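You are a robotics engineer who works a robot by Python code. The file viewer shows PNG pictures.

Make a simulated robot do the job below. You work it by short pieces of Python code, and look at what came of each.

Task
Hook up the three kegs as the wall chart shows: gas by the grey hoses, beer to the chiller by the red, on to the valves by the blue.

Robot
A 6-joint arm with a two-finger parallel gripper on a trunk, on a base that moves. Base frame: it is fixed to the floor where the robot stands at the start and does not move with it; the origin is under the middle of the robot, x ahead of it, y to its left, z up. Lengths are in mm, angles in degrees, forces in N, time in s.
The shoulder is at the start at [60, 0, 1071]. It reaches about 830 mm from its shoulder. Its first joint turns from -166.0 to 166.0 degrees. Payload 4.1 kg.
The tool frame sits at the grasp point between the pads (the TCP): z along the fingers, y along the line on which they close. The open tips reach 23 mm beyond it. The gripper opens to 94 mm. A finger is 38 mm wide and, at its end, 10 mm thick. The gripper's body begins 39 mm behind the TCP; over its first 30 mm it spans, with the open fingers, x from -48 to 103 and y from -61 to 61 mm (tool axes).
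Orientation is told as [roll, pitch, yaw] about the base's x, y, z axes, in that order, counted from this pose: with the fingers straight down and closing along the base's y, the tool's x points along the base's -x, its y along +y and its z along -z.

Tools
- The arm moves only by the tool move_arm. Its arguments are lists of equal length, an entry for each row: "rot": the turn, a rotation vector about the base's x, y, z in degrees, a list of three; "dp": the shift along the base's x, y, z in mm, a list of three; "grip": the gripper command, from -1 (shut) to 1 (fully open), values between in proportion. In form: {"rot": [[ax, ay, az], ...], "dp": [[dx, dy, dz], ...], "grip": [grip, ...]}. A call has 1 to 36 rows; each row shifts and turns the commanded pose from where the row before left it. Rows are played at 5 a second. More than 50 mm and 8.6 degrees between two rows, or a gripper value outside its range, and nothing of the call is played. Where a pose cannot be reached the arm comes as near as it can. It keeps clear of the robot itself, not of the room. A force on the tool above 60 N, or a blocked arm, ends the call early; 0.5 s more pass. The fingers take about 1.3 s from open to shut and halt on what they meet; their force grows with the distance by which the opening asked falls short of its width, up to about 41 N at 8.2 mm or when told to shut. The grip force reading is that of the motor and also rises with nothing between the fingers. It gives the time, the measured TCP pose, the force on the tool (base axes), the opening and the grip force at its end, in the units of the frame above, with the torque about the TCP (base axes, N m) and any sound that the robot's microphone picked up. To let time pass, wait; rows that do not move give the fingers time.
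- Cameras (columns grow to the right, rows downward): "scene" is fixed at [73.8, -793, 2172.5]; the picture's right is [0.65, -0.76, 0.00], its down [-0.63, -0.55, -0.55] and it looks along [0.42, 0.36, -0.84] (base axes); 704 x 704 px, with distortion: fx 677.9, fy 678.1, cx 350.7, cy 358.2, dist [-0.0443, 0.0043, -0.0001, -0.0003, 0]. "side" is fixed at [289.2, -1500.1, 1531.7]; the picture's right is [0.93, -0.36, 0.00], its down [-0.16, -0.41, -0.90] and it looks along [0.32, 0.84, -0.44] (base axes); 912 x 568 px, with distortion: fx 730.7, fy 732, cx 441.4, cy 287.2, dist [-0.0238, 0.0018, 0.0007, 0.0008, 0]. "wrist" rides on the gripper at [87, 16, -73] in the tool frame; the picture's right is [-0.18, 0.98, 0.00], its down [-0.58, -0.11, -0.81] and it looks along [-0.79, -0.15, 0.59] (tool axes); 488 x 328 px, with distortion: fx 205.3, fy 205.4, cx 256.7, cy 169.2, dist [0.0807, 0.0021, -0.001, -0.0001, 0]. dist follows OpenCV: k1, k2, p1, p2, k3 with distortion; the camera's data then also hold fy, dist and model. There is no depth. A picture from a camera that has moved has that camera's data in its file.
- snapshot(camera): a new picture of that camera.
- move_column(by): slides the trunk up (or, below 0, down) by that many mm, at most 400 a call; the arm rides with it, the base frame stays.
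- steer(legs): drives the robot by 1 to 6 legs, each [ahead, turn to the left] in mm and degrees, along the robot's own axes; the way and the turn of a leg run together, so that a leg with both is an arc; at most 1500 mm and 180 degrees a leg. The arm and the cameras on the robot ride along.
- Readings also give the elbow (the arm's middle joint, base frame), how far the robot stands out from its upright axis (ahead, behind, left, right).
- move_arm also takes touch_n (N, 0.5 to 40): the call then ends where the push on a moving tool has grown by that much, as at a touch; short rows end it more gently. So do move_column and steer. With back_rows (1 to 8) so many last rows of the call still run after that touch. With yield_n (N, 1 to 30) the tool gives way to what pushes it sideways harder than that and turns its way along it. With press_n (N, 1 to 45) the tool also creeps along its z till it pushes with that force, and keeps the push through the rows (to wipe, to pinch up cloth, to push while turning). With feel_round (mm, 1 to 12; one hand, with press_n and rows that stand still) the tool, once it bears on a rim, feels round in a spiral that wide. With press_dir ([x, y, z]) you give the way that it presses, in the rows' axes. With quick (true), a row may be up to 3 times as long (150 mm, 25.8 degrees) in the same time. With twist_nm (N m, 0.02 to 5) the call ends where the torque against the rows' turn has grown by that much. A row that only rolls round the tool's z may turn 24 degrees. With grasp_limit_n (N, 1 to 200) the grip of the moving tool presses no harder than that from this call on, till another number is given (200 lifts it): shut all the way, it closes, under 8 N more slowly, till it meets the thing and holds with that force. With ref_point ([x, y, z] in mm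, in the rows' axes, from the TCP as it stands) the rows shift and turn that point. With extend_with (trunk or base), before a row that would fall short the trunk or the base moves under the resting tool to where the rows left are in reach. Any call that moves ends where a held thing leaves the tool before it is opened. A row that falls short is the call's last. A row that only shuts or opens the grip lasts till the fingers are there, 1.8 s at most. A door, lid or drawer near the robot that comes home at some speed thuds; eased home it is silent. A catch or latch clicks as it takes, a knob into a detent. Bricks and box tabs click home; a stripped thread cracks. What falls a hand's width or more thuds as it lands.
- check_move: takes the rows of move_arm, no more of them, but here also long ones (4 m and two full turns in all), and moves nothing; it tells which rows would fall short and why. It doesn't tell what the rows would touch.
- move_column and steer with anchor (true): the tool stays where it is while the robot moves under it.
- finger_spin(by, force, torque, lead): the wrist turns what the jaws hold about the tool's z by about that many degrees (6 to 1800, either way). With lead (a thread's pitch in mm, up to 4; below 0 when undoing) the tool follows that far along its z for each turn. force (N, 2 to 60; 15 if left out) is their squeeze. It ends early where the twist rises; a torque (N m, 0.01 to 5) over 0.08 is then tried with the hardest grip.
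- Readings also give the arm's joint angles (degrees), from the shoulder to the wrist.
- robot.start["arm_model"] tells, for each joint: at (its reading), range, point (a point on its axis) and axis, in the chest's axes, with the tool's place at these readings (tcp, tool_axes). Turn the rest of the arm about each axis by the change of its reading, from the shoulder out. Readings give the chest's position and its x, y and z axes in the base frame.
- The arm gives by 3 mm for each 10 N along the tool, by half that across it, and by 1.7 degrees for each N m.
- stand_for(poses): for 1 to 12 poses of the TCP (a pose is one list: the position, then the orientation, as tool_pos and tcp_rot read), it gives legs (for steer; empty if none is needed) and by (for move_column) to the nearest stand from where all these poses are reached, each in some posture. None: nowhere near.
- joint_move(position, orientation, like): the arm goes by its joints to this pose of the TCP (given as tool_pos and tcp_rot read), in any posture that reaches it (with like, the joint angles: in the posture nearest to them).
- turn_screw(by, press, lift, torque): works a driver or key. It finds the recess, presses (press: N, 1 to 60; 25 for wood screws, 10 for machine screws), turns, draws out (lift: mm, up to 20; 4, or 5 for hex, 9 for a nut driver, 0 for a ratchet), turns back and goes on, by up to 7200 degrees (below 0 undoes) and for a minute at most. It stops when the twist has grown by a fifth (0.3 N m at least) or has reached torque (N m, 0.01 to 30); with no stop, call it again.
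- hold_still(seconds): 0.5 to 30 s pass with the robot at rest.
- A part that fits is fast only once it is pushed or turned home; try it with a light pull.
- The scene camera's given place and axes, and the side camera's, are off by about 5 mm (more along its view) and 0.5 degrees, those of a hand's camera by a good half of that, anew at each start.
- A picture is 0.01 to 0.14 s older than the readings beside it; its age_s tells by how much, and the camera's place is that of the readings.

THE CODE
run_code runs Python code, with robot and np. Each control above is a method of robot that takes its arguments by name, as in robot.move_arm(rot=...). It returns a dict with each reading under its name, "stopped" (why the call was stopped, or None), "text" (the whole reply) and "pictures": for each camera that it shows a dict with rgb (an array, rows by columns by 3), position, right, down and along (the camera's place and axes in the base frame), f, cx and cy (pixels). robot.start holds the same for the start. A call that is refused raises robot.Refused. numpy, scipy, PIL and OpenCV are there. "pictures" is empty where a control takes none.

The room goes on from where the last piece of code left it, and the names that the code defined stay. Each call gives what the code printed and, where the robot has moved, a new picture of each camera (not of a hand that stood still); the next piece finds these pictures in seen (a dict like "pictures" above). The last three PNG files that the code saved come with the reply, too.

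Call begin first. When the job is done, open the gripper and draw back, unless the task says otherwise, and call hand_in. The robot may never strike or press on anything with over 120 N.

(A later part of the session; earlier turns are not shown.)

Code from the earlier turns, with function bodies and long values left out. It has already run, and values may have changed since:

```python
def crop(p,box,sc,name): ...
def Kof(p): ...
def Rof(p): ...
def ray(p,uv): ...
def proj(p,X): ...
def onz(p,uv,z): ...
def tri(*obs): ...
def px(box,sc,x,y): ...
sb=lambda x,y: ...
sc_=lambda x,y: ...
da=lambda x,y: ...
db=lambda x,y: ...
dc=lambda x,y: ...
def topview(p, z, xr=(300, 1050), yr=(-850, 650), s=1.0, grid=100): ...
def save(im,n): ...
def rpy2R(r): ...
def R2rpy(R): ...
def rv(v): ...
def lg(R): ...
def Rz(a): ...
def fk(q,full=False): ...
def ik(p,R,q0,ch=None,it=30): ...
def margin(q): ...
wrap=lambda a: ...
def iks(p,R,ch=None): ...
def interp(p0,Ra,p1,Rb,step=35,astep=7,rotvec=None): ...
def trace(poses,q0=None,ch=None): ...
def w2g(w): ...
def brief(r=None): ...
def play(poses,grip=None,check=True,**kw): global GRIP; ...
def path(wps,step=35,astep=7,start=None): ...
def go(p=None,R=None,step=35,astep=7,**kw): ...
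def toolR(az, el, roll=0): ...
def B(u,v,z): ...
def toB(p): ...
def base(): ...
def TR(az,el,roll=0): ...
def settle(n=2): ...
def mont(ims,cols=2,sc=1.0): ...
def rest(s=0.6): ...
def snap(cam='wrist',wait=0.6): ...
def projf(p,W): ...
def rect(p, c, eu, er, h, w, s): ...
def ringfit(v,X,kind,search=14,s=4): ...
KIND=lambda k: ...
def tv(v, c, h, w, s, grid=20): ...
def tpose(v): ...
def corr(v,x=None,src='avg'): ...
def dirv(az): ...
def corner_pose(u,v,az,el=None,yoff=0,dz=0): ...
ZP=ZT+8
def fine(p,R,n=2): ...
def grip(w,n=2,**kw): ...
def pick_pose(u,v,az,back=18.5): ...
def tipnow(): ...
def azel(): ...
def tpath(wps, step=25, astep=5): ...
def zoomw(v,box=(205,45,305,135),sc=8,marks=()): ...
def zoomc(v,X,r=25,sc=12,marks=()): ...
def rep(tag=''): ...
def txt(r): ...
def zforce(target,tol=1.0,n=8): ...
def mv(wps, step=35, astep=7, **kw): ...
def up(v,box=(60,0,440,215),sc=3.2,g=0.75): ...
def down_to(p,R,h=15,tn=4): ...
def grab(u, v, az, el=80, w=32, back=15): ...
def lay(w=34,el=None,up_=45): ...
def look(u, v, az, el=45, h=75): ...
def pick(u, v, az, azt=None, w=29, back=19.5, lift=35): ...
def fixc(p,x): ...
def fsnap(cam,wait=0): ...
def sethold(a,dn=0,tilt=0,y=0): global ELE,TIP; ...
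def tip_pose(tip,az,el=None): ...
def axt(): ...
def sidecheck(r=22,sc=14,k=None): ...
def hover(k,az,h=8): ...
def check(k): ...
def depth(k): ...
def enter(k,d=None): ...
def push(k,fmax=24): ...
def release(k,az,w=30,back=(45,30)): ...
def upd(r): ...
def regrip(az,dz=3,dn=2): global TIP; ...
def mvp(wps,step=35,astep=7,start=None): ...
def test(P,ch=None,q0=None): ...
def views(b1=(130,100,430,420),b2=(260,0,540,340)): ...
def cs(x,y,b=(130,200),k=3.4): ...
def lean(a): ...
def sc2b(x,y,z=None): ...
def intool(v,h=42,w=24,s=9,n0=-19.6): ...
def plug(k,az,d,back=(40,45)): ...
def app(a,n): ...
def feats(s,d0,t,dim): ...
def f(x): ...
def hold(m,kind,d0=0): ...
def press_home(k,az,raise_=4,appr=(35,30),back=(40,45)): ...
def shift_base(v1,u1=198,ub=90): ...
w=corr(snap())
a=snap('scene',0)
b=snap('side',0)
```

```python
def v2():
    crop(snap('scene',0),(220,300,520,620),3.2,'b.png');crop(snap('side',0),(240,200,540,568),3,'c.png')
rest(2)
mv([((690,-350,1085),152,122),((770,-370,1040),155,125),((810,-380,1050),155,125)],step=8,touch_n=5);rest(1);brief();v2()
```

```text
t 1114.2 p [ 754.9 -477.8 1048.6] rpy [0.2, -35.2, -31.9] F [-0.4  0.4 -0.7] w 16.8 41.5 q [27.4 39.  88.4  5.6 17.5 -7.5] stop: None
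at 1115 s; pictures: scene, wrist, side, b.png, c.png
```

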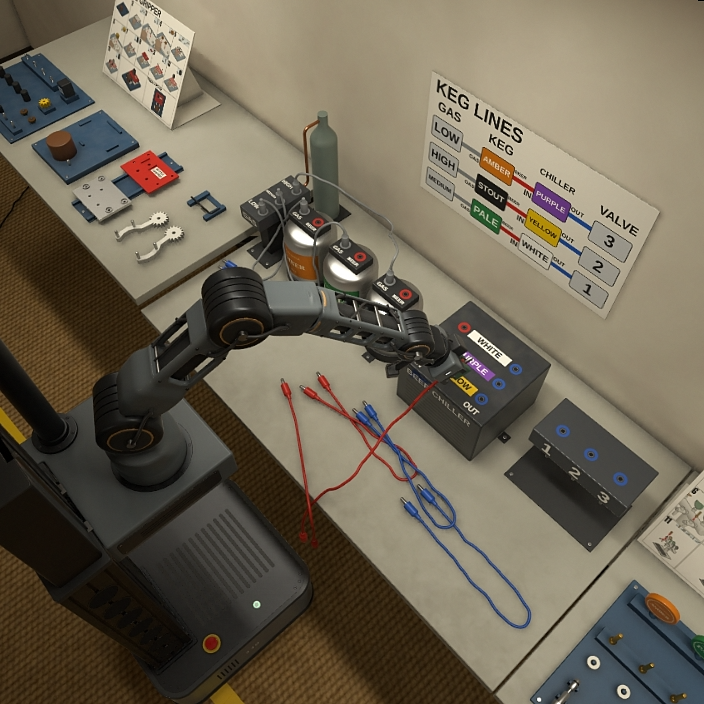

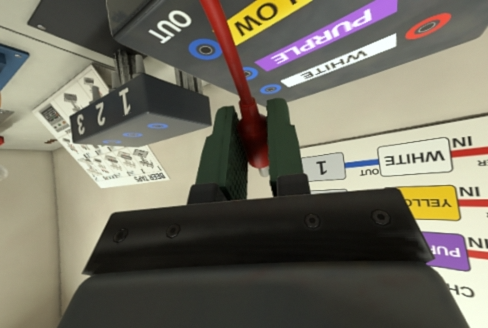

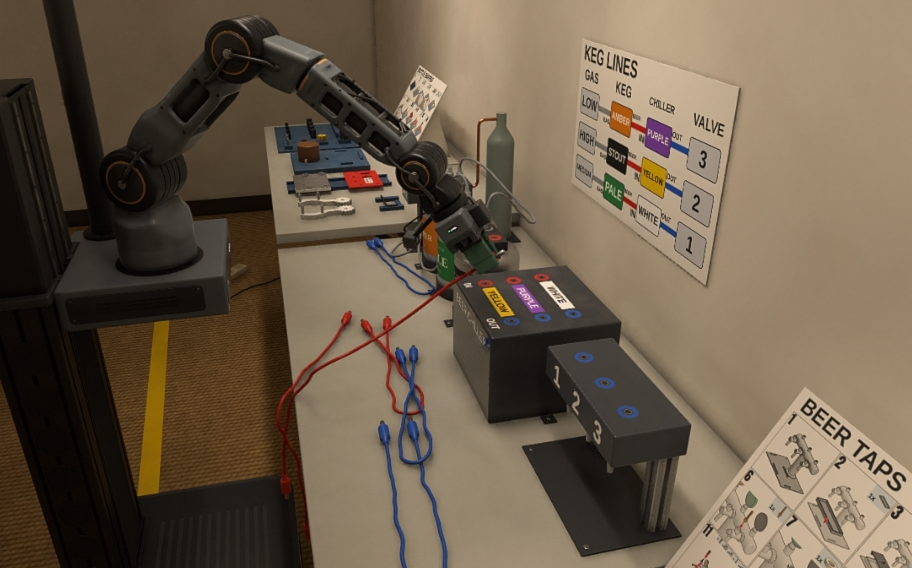

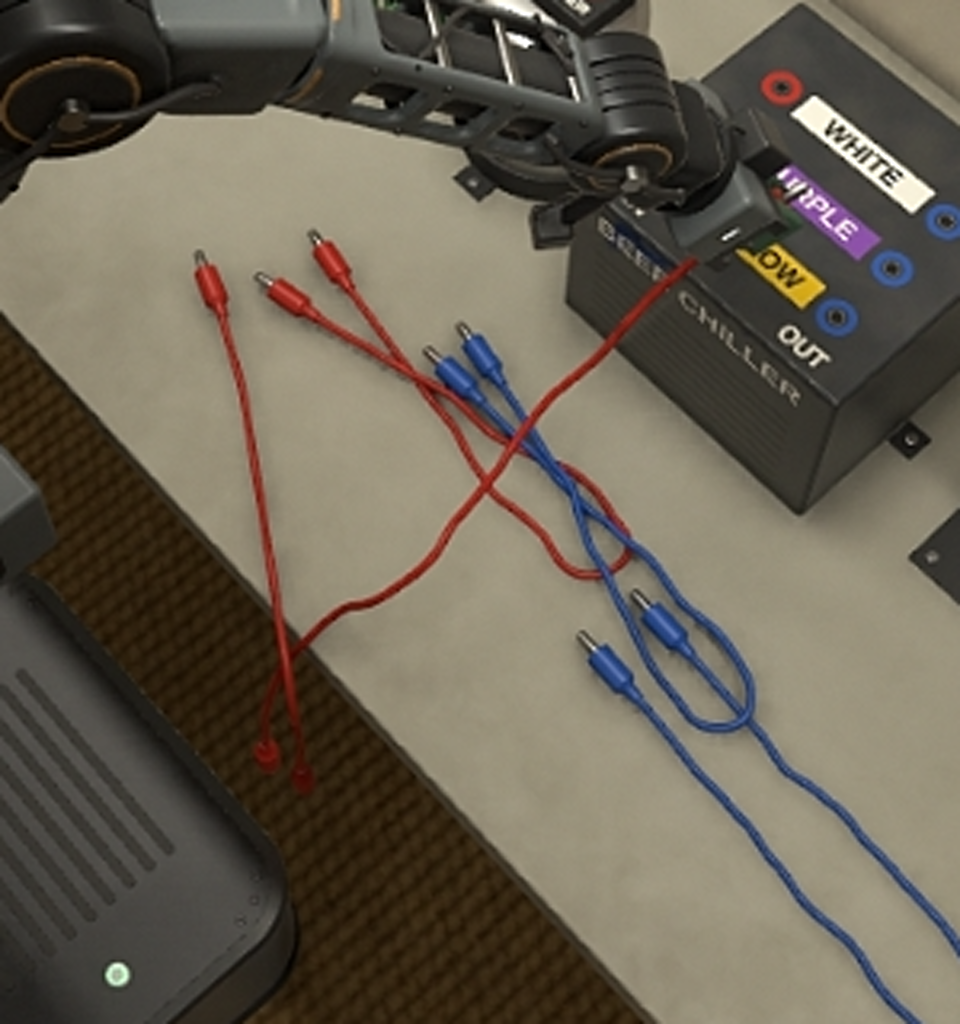

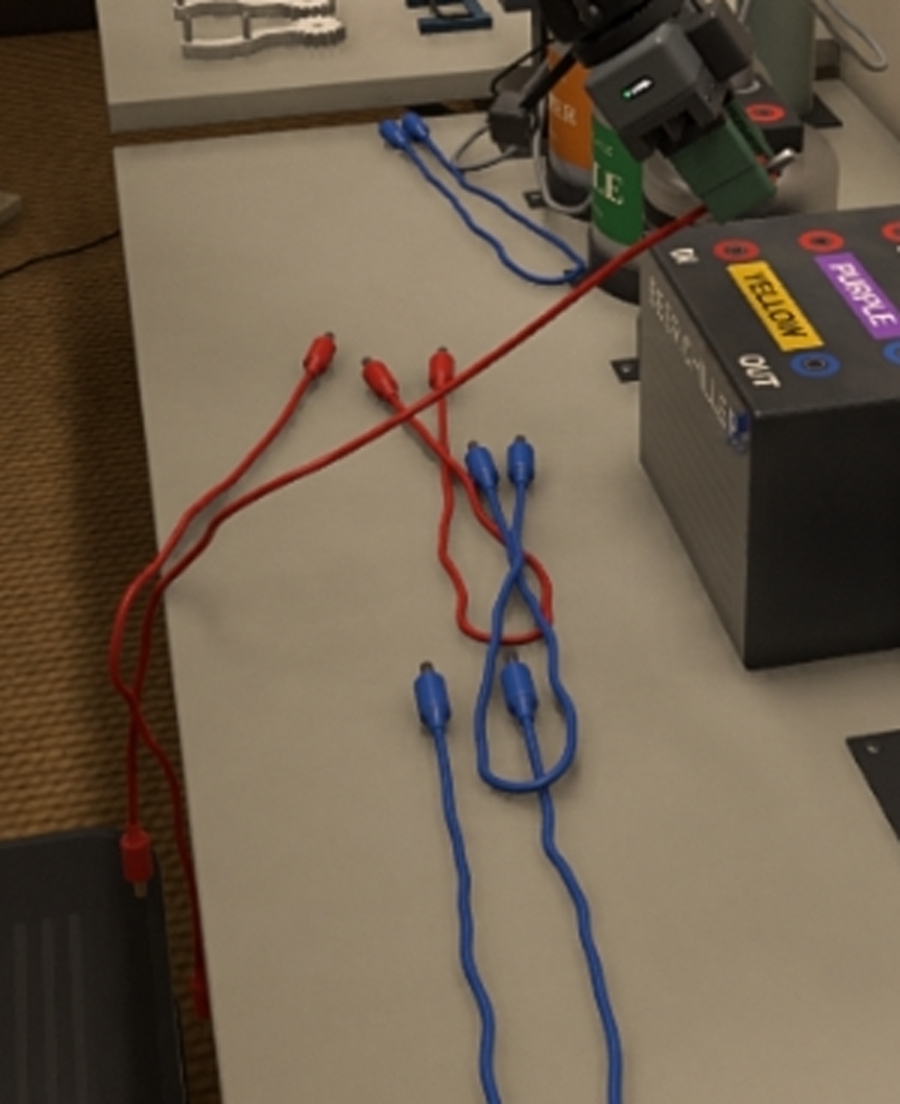

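```python
mv([((900,-400,1110),155,135)],step=6,touch_n=4);rest(1);brief();v2()
```

```text
t 1121.1 p [ 845.2 -510.2 1108.8] rpy [0.0, -44.6, -32.1] F [ 0.2  0.5 -0.1] w 16.8 41.3 q [24.9 48.6 63.5 -0.3 23.3  0.3] stop: None
at 1121 s; pictures: scene, wrist, side, b.png, c.png
```

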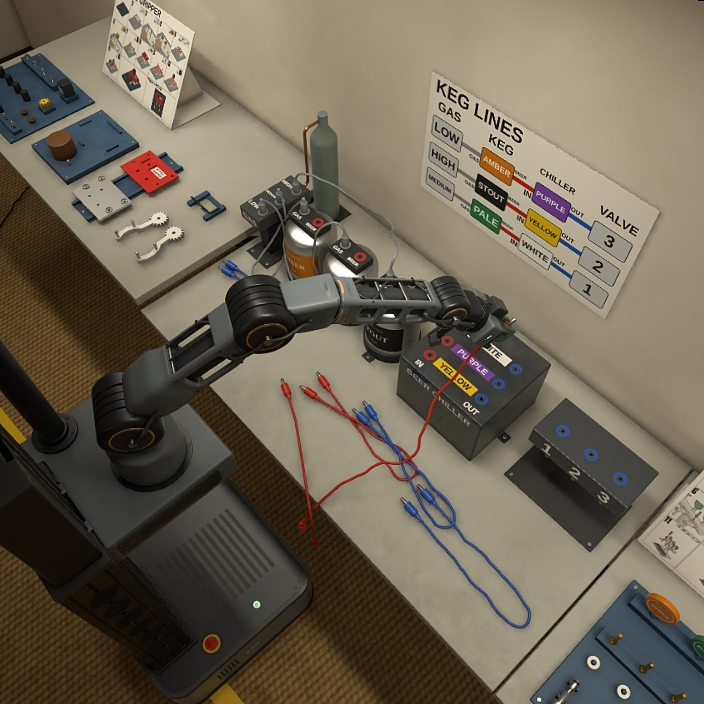

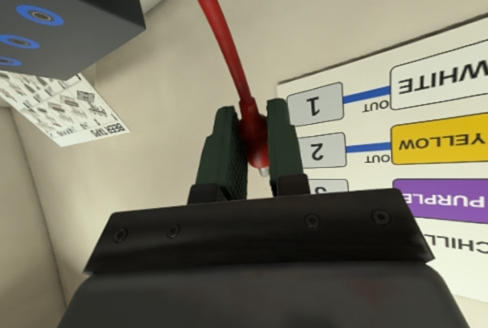

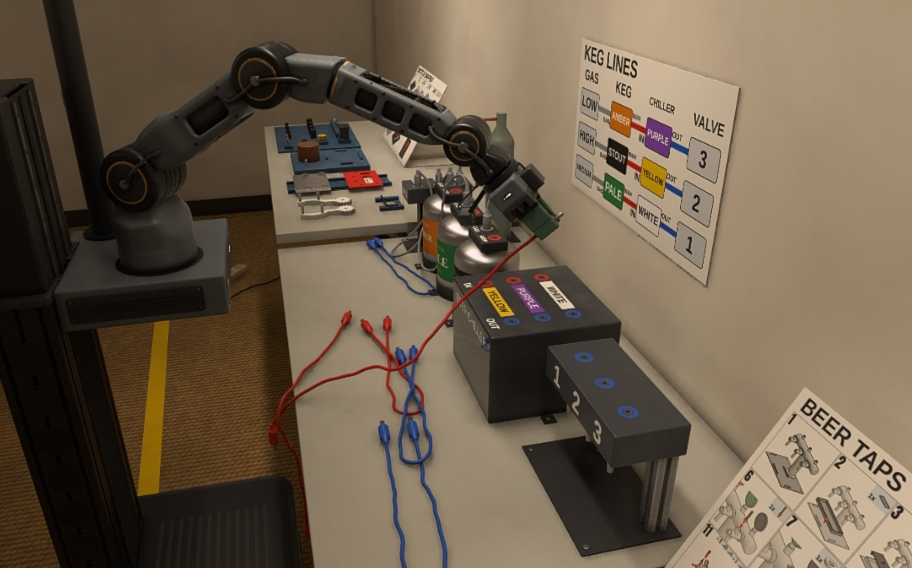

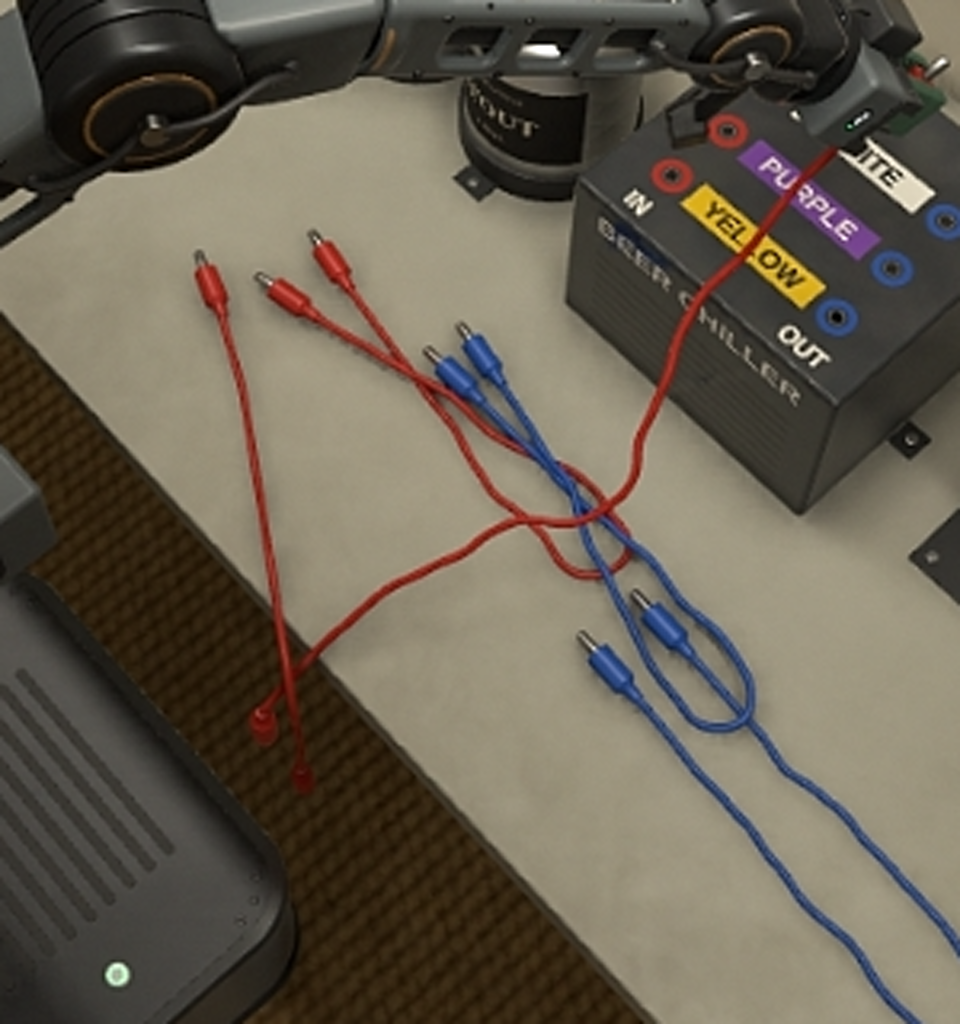

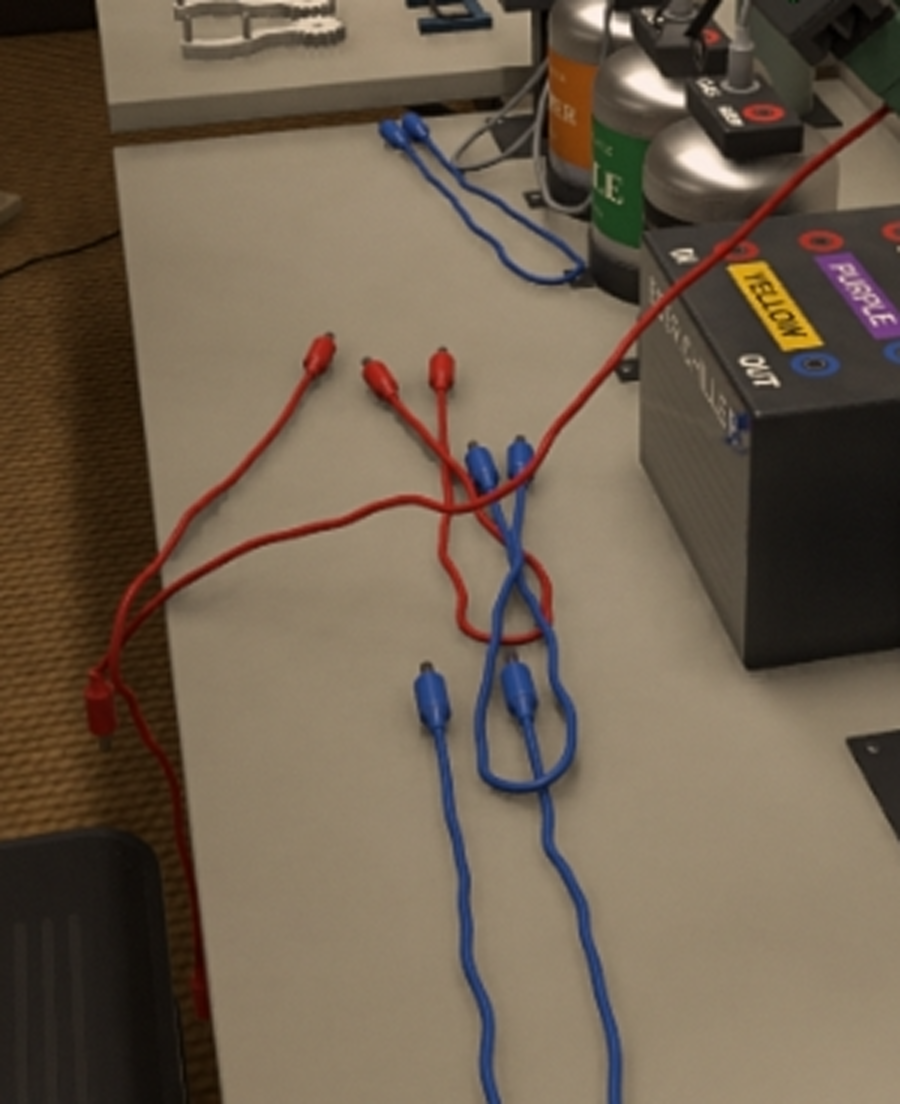

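```python
A=fsnap('scene');S=fsnap('side')
crop(A,(285,485,340,555),12,'b.png');crop(S,(255,365,330,470),9,'c.png')
def curve3(pa,ps):
    # pa: polyline in the scene picture, ps: points in the side picture
    pa=np.array(pa,float);L=np.r_[0,np.cumsum(np.linalg.norm(np.diff(pa,axis=0),axis=1))];s=np.linspace(0,L[-1],120)
    P=np.c_[np.interp(s,L,pa[:,0]),np.interp(s,L,pa[:,1])]
    for q in ps:
        r=[tri((A,p),(S,q)) for p in P];j=int(np.argmin([x[1][0]+x[1][1] for x in r]));print(q,toB(r[j][0]),r[j][1])
f=lambda L:[(220+x/3.2,300+y/3.2) for x,y in L];g=lambda L:[(240+x/3,200+y/3) for x,y in L]
print('R1');curve3(f([(265,540),(283,630),(292,690),(298,740),(302,780)]),g([(190,515),(160,557),(125,605),(113,665),(135,715),(175,780)]))
print('R2');curve3(f([(385,585),(330,635),(300,670),(268,705),(264,735)]),g([(250,545),(200,572),(165,598),(130,635),(100,672),(103,745)]))
```

```text
R1
(303.3333333333333, 371.66666666666663) [ 502.6 -253.5  785.6] [0.0, 0.0]
(293.3333333333333, 385.66666666666663) [ 481.1 -291.6  782.1] [0.2, 0.2]
(281.6666666666667, 401.66666666666663) [ 457.8 -329.9  776.5] [0.1, 0.1]
(277.6666666666667, 421.66666666666663) [ 447.1 -345.8  746.1] [0.1, 0.1]
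(285.0, 438.33333333333337) [ 456.5 -330.8  696.6] [0.1, 0.1]
(298.3333333333333, 460.0) [ 476.1 -300.4  618.9] [0.1, 0.1]
R2
(323.3333333333333, 381.66666666666663) [ 533.5 -337.9  812.2] [0.1, 0.1]
(306.6666666666667, 390.66666666666663) [ 503.3 -333.8  795.3] [0.0, 0.0]
(295.0, 399.33333333333337) [ 481.3 -331.1  778.4] [0.2, 0.2]
(283.3333333333333, 411.66666666666663) [ 458.9 -327.3  753. ] [0.2, 0.2]
(273.3333333333333, 424.0) [ 438.6 -324.6  727.4] [0.0, 0.0]
(274.3333333333333, 448.33333333333337) [ 435.4 -318.7  668.7] [0.5, 0.5]
at 1121 s; pictures: b.png, c.png
```

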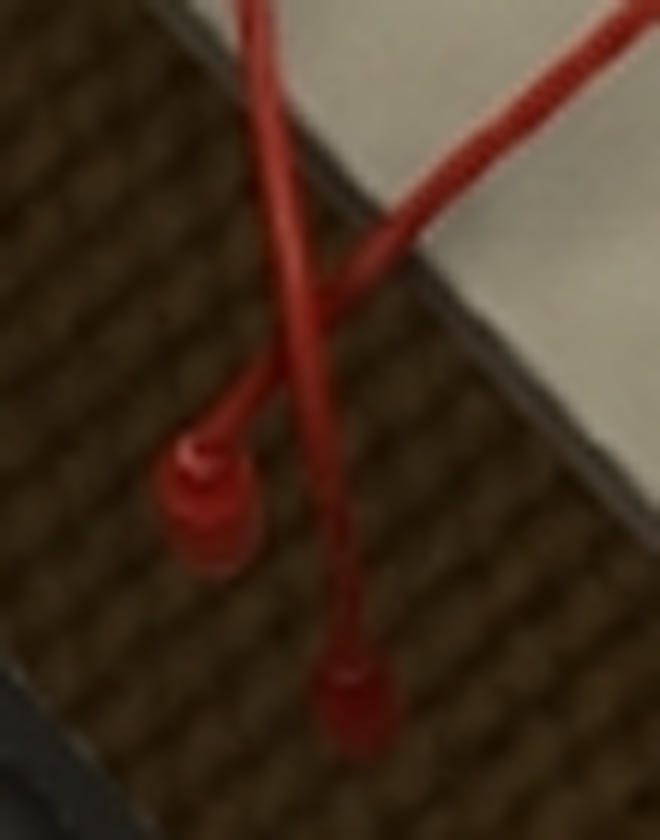

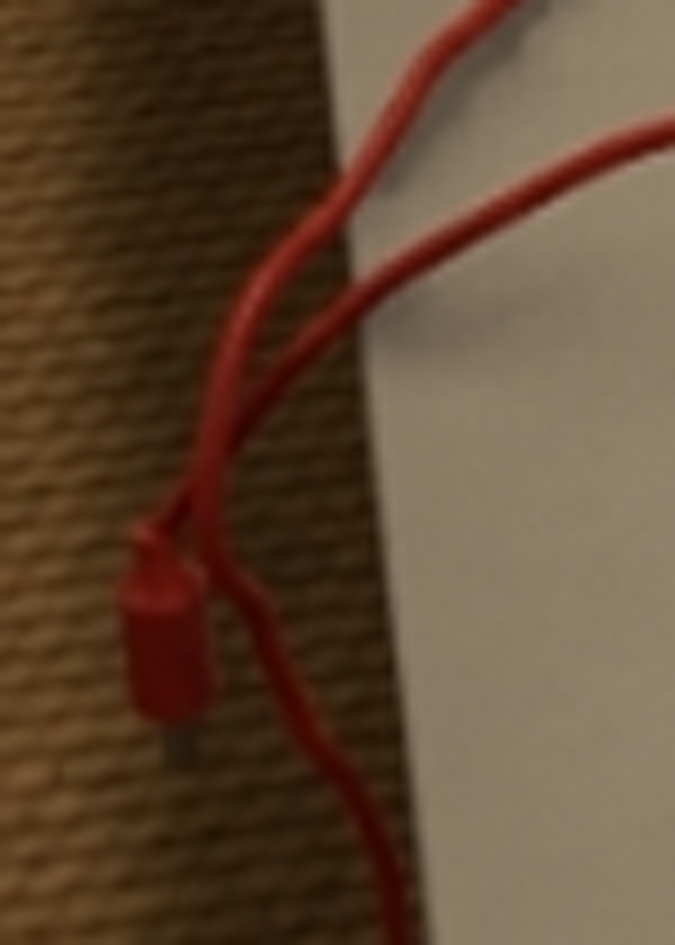

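```python
P=mvp([((870,-400,1230),155,145),((800,-395,1350),155,152)],step=6);test(P)
play(P,touch_n=4);rest(1);brief();v2()
```

```text
err 0.0 marg [134.3  70.1  62.  152.2  92.1 158.8] jump 1.0 end [ 29.7  15.9  81.4  11.8  21.2 -13.2]
t 1133.7 p [ 744.2 -487.1 1351.5] rpy [1.0, -61.9, -32.9] F [ 0.   0.5 -1.2] w 16.8 40.6 q [ 29.5  15.3  81.8  11.6  21.4 -12.6] stop: None
at 1134 s; pictures: scene, wrist, side, b.png, c.png
```

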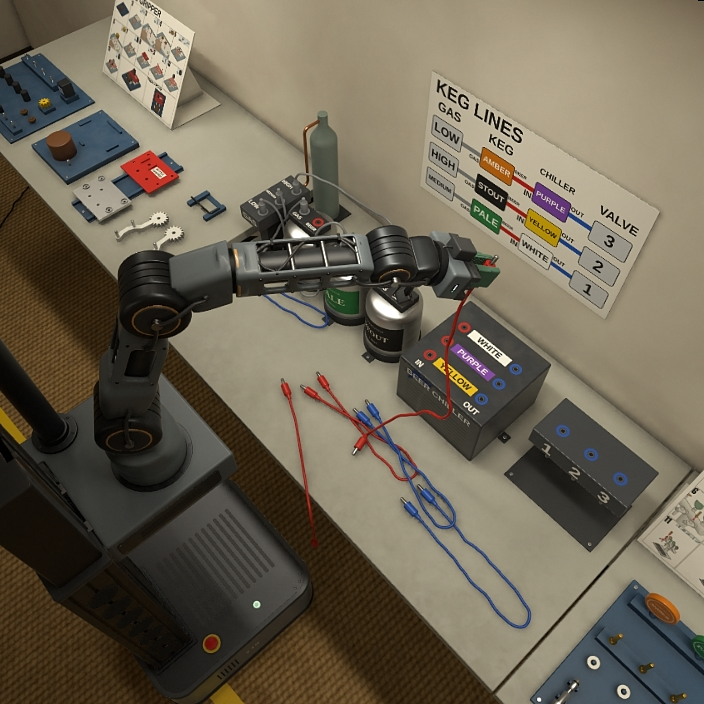

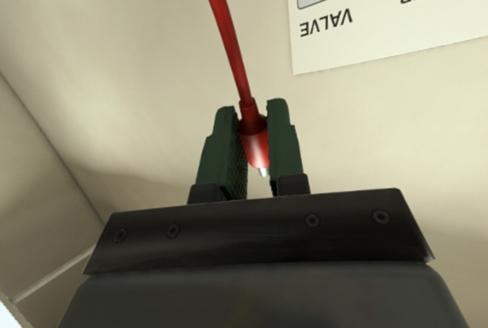

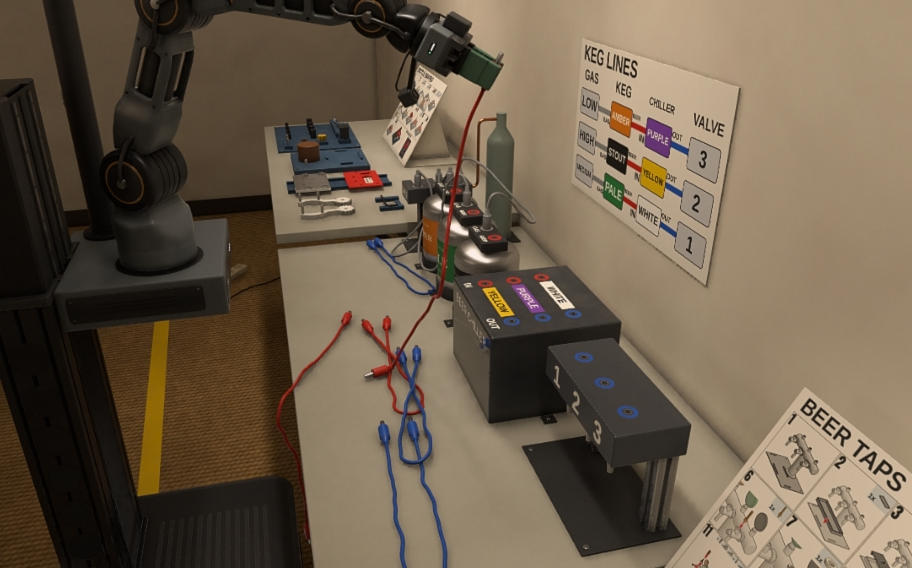

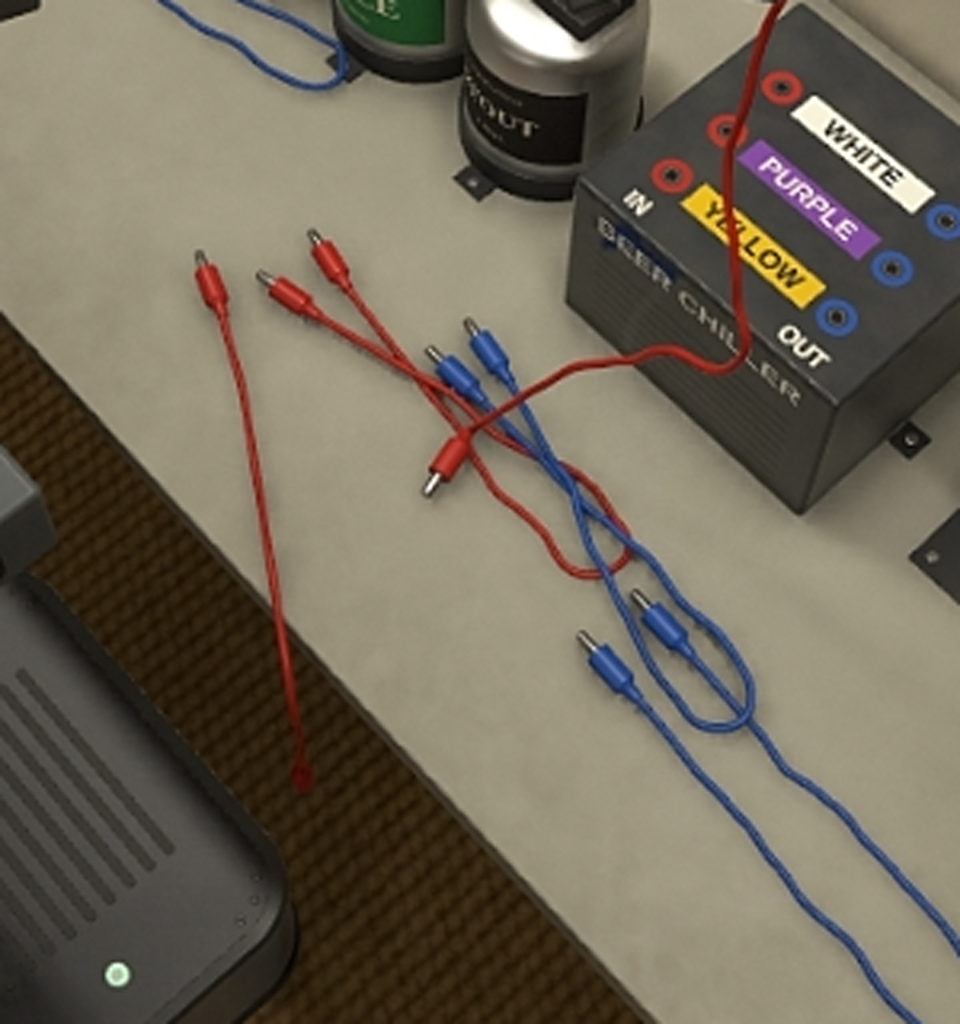

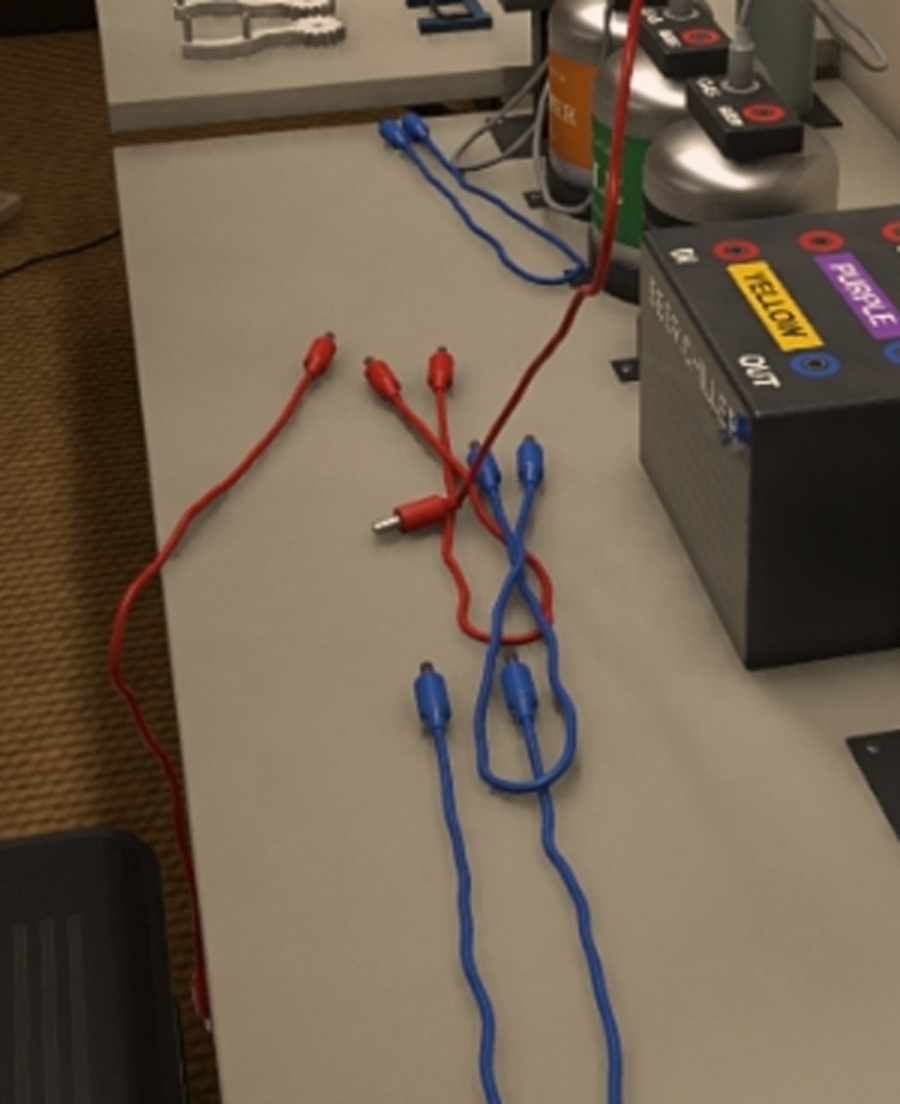

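```python
P=mvp([((720,-320,1420),160,155),((690,-280,1500),160,160),((680,-100,1510),180,160),((680,40,1500),195,160)],step=12);test(P)
play(P,touch_n=5);rest(3);brief();views((130,100,430,480),(240,0,540,400))
```

```text
err 0.0 marg [134.7  65.3  51.4 146.9  81.6 153.1] jump 2.0 end [-20.8 -15.1  94.1 -10.3  31.5  10.7]
t 1160.1 p [ 678.5  -44.3 1500.4] rpy [0.0, -70.6, 7.4] F [-1.   1.1  0.2] w 16.8 40.8 q [-20.7 -15.3  94.5 -11.4  30.8  11.9] stop: None
at 1162 s; pictures: scene, wrist, side, b.png, c.png
```

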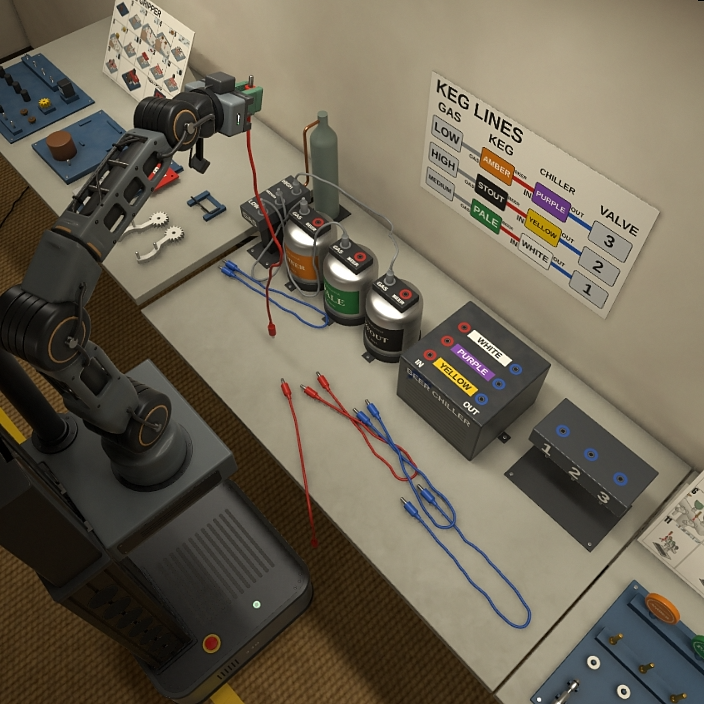

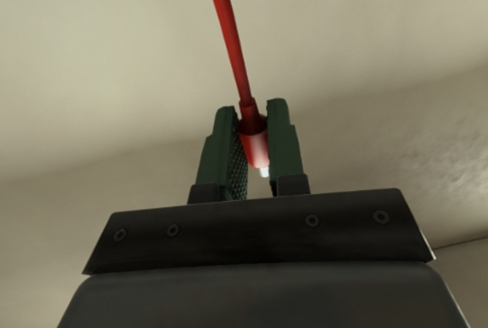

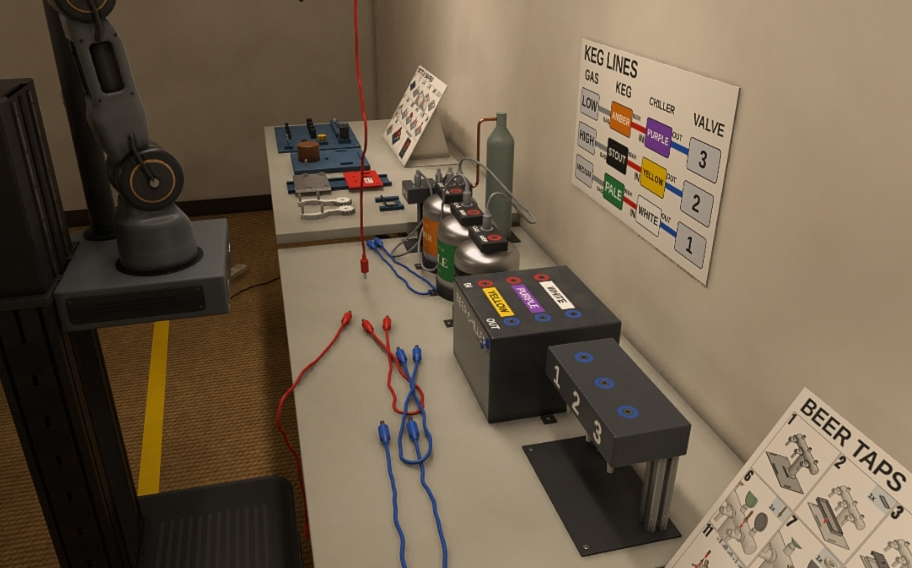

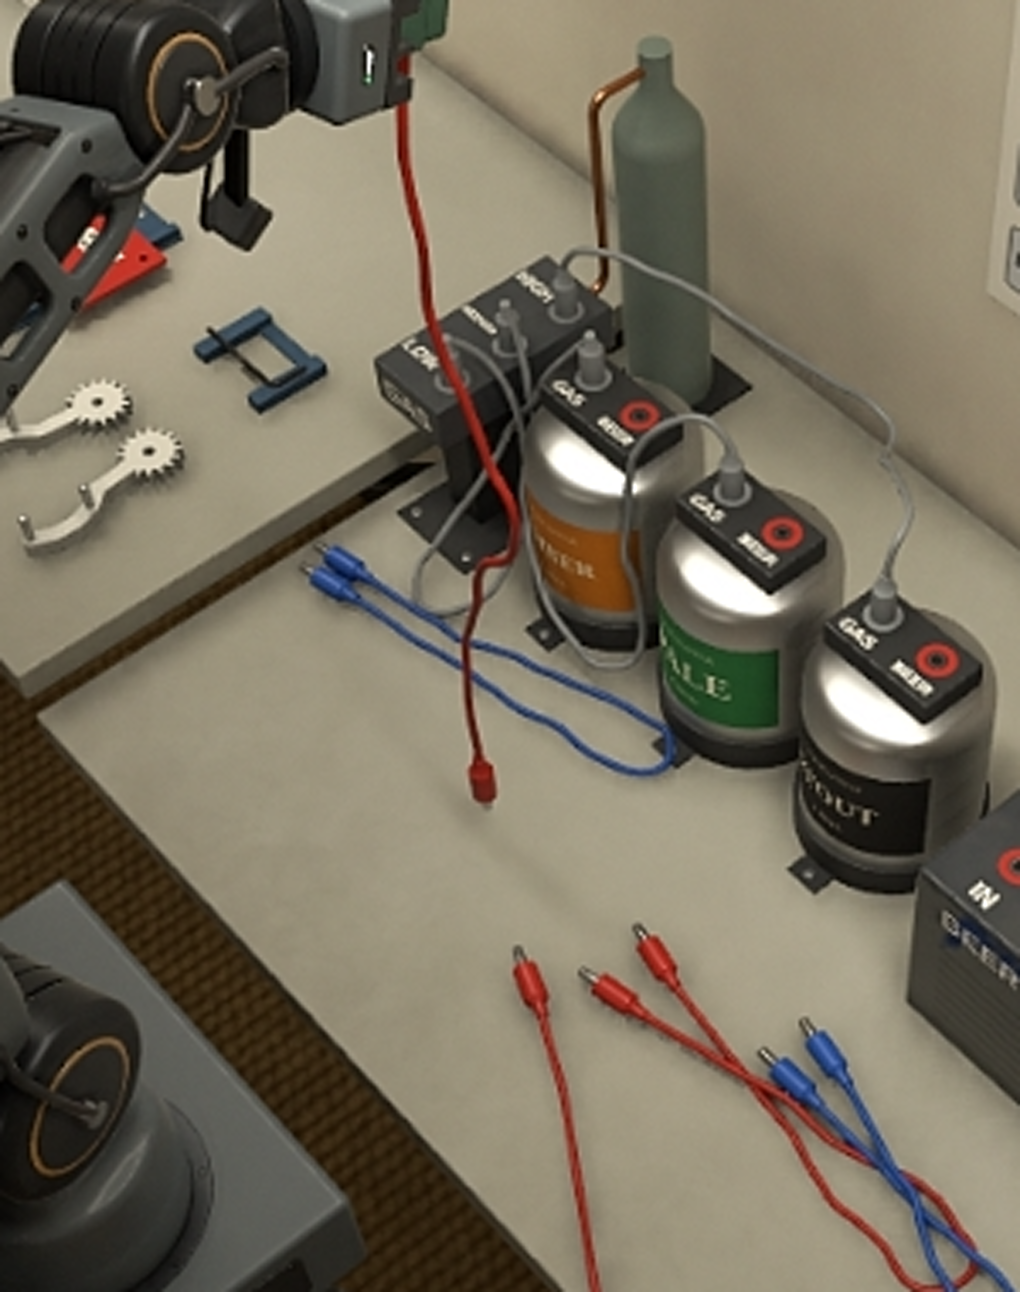

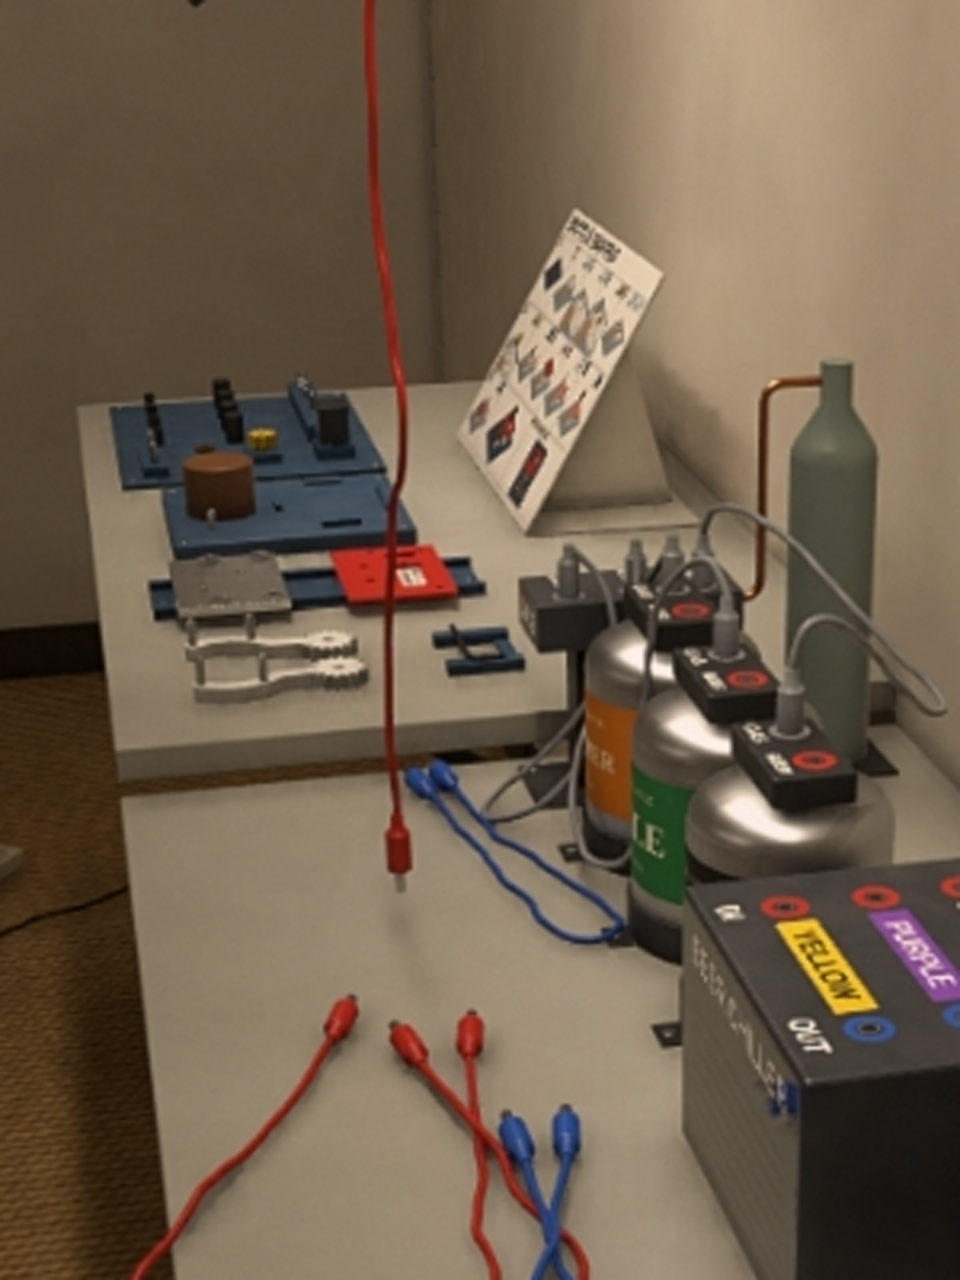

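```python
mv([((650,30,1490),195,160)],step=8,touch_n=5);rest(2)
P=mvp([((650,50,1440),197,158),((645,150,1415),205,155),((635,270,1360),215,150),((630,350,1270),220,140),((630,360,1130),215,125)],step=12);test(P)
play(P,touch_n=5);rest(1);brief();views((100,100,430,480),(240,0,540,400))
```

```text
err 0.0 marg [109.4  62.6  38.5 135.   85.1 135.7] jump 2.0 end [-54.6  28.8  90.1 -22.8  29.7  36.3]
t 1194.9 p [ 668.8  278.7 1129.1] rpy [-0.2, -35.0, 27.5] F [-0.3  0.2 -0.1] w 16.8 40.9 q [-54.8  28.7  90.1 -23.5  30.   37.2] stop: None
at 1196 s; pictures: scene, wrist, side, b.png, c.png
```

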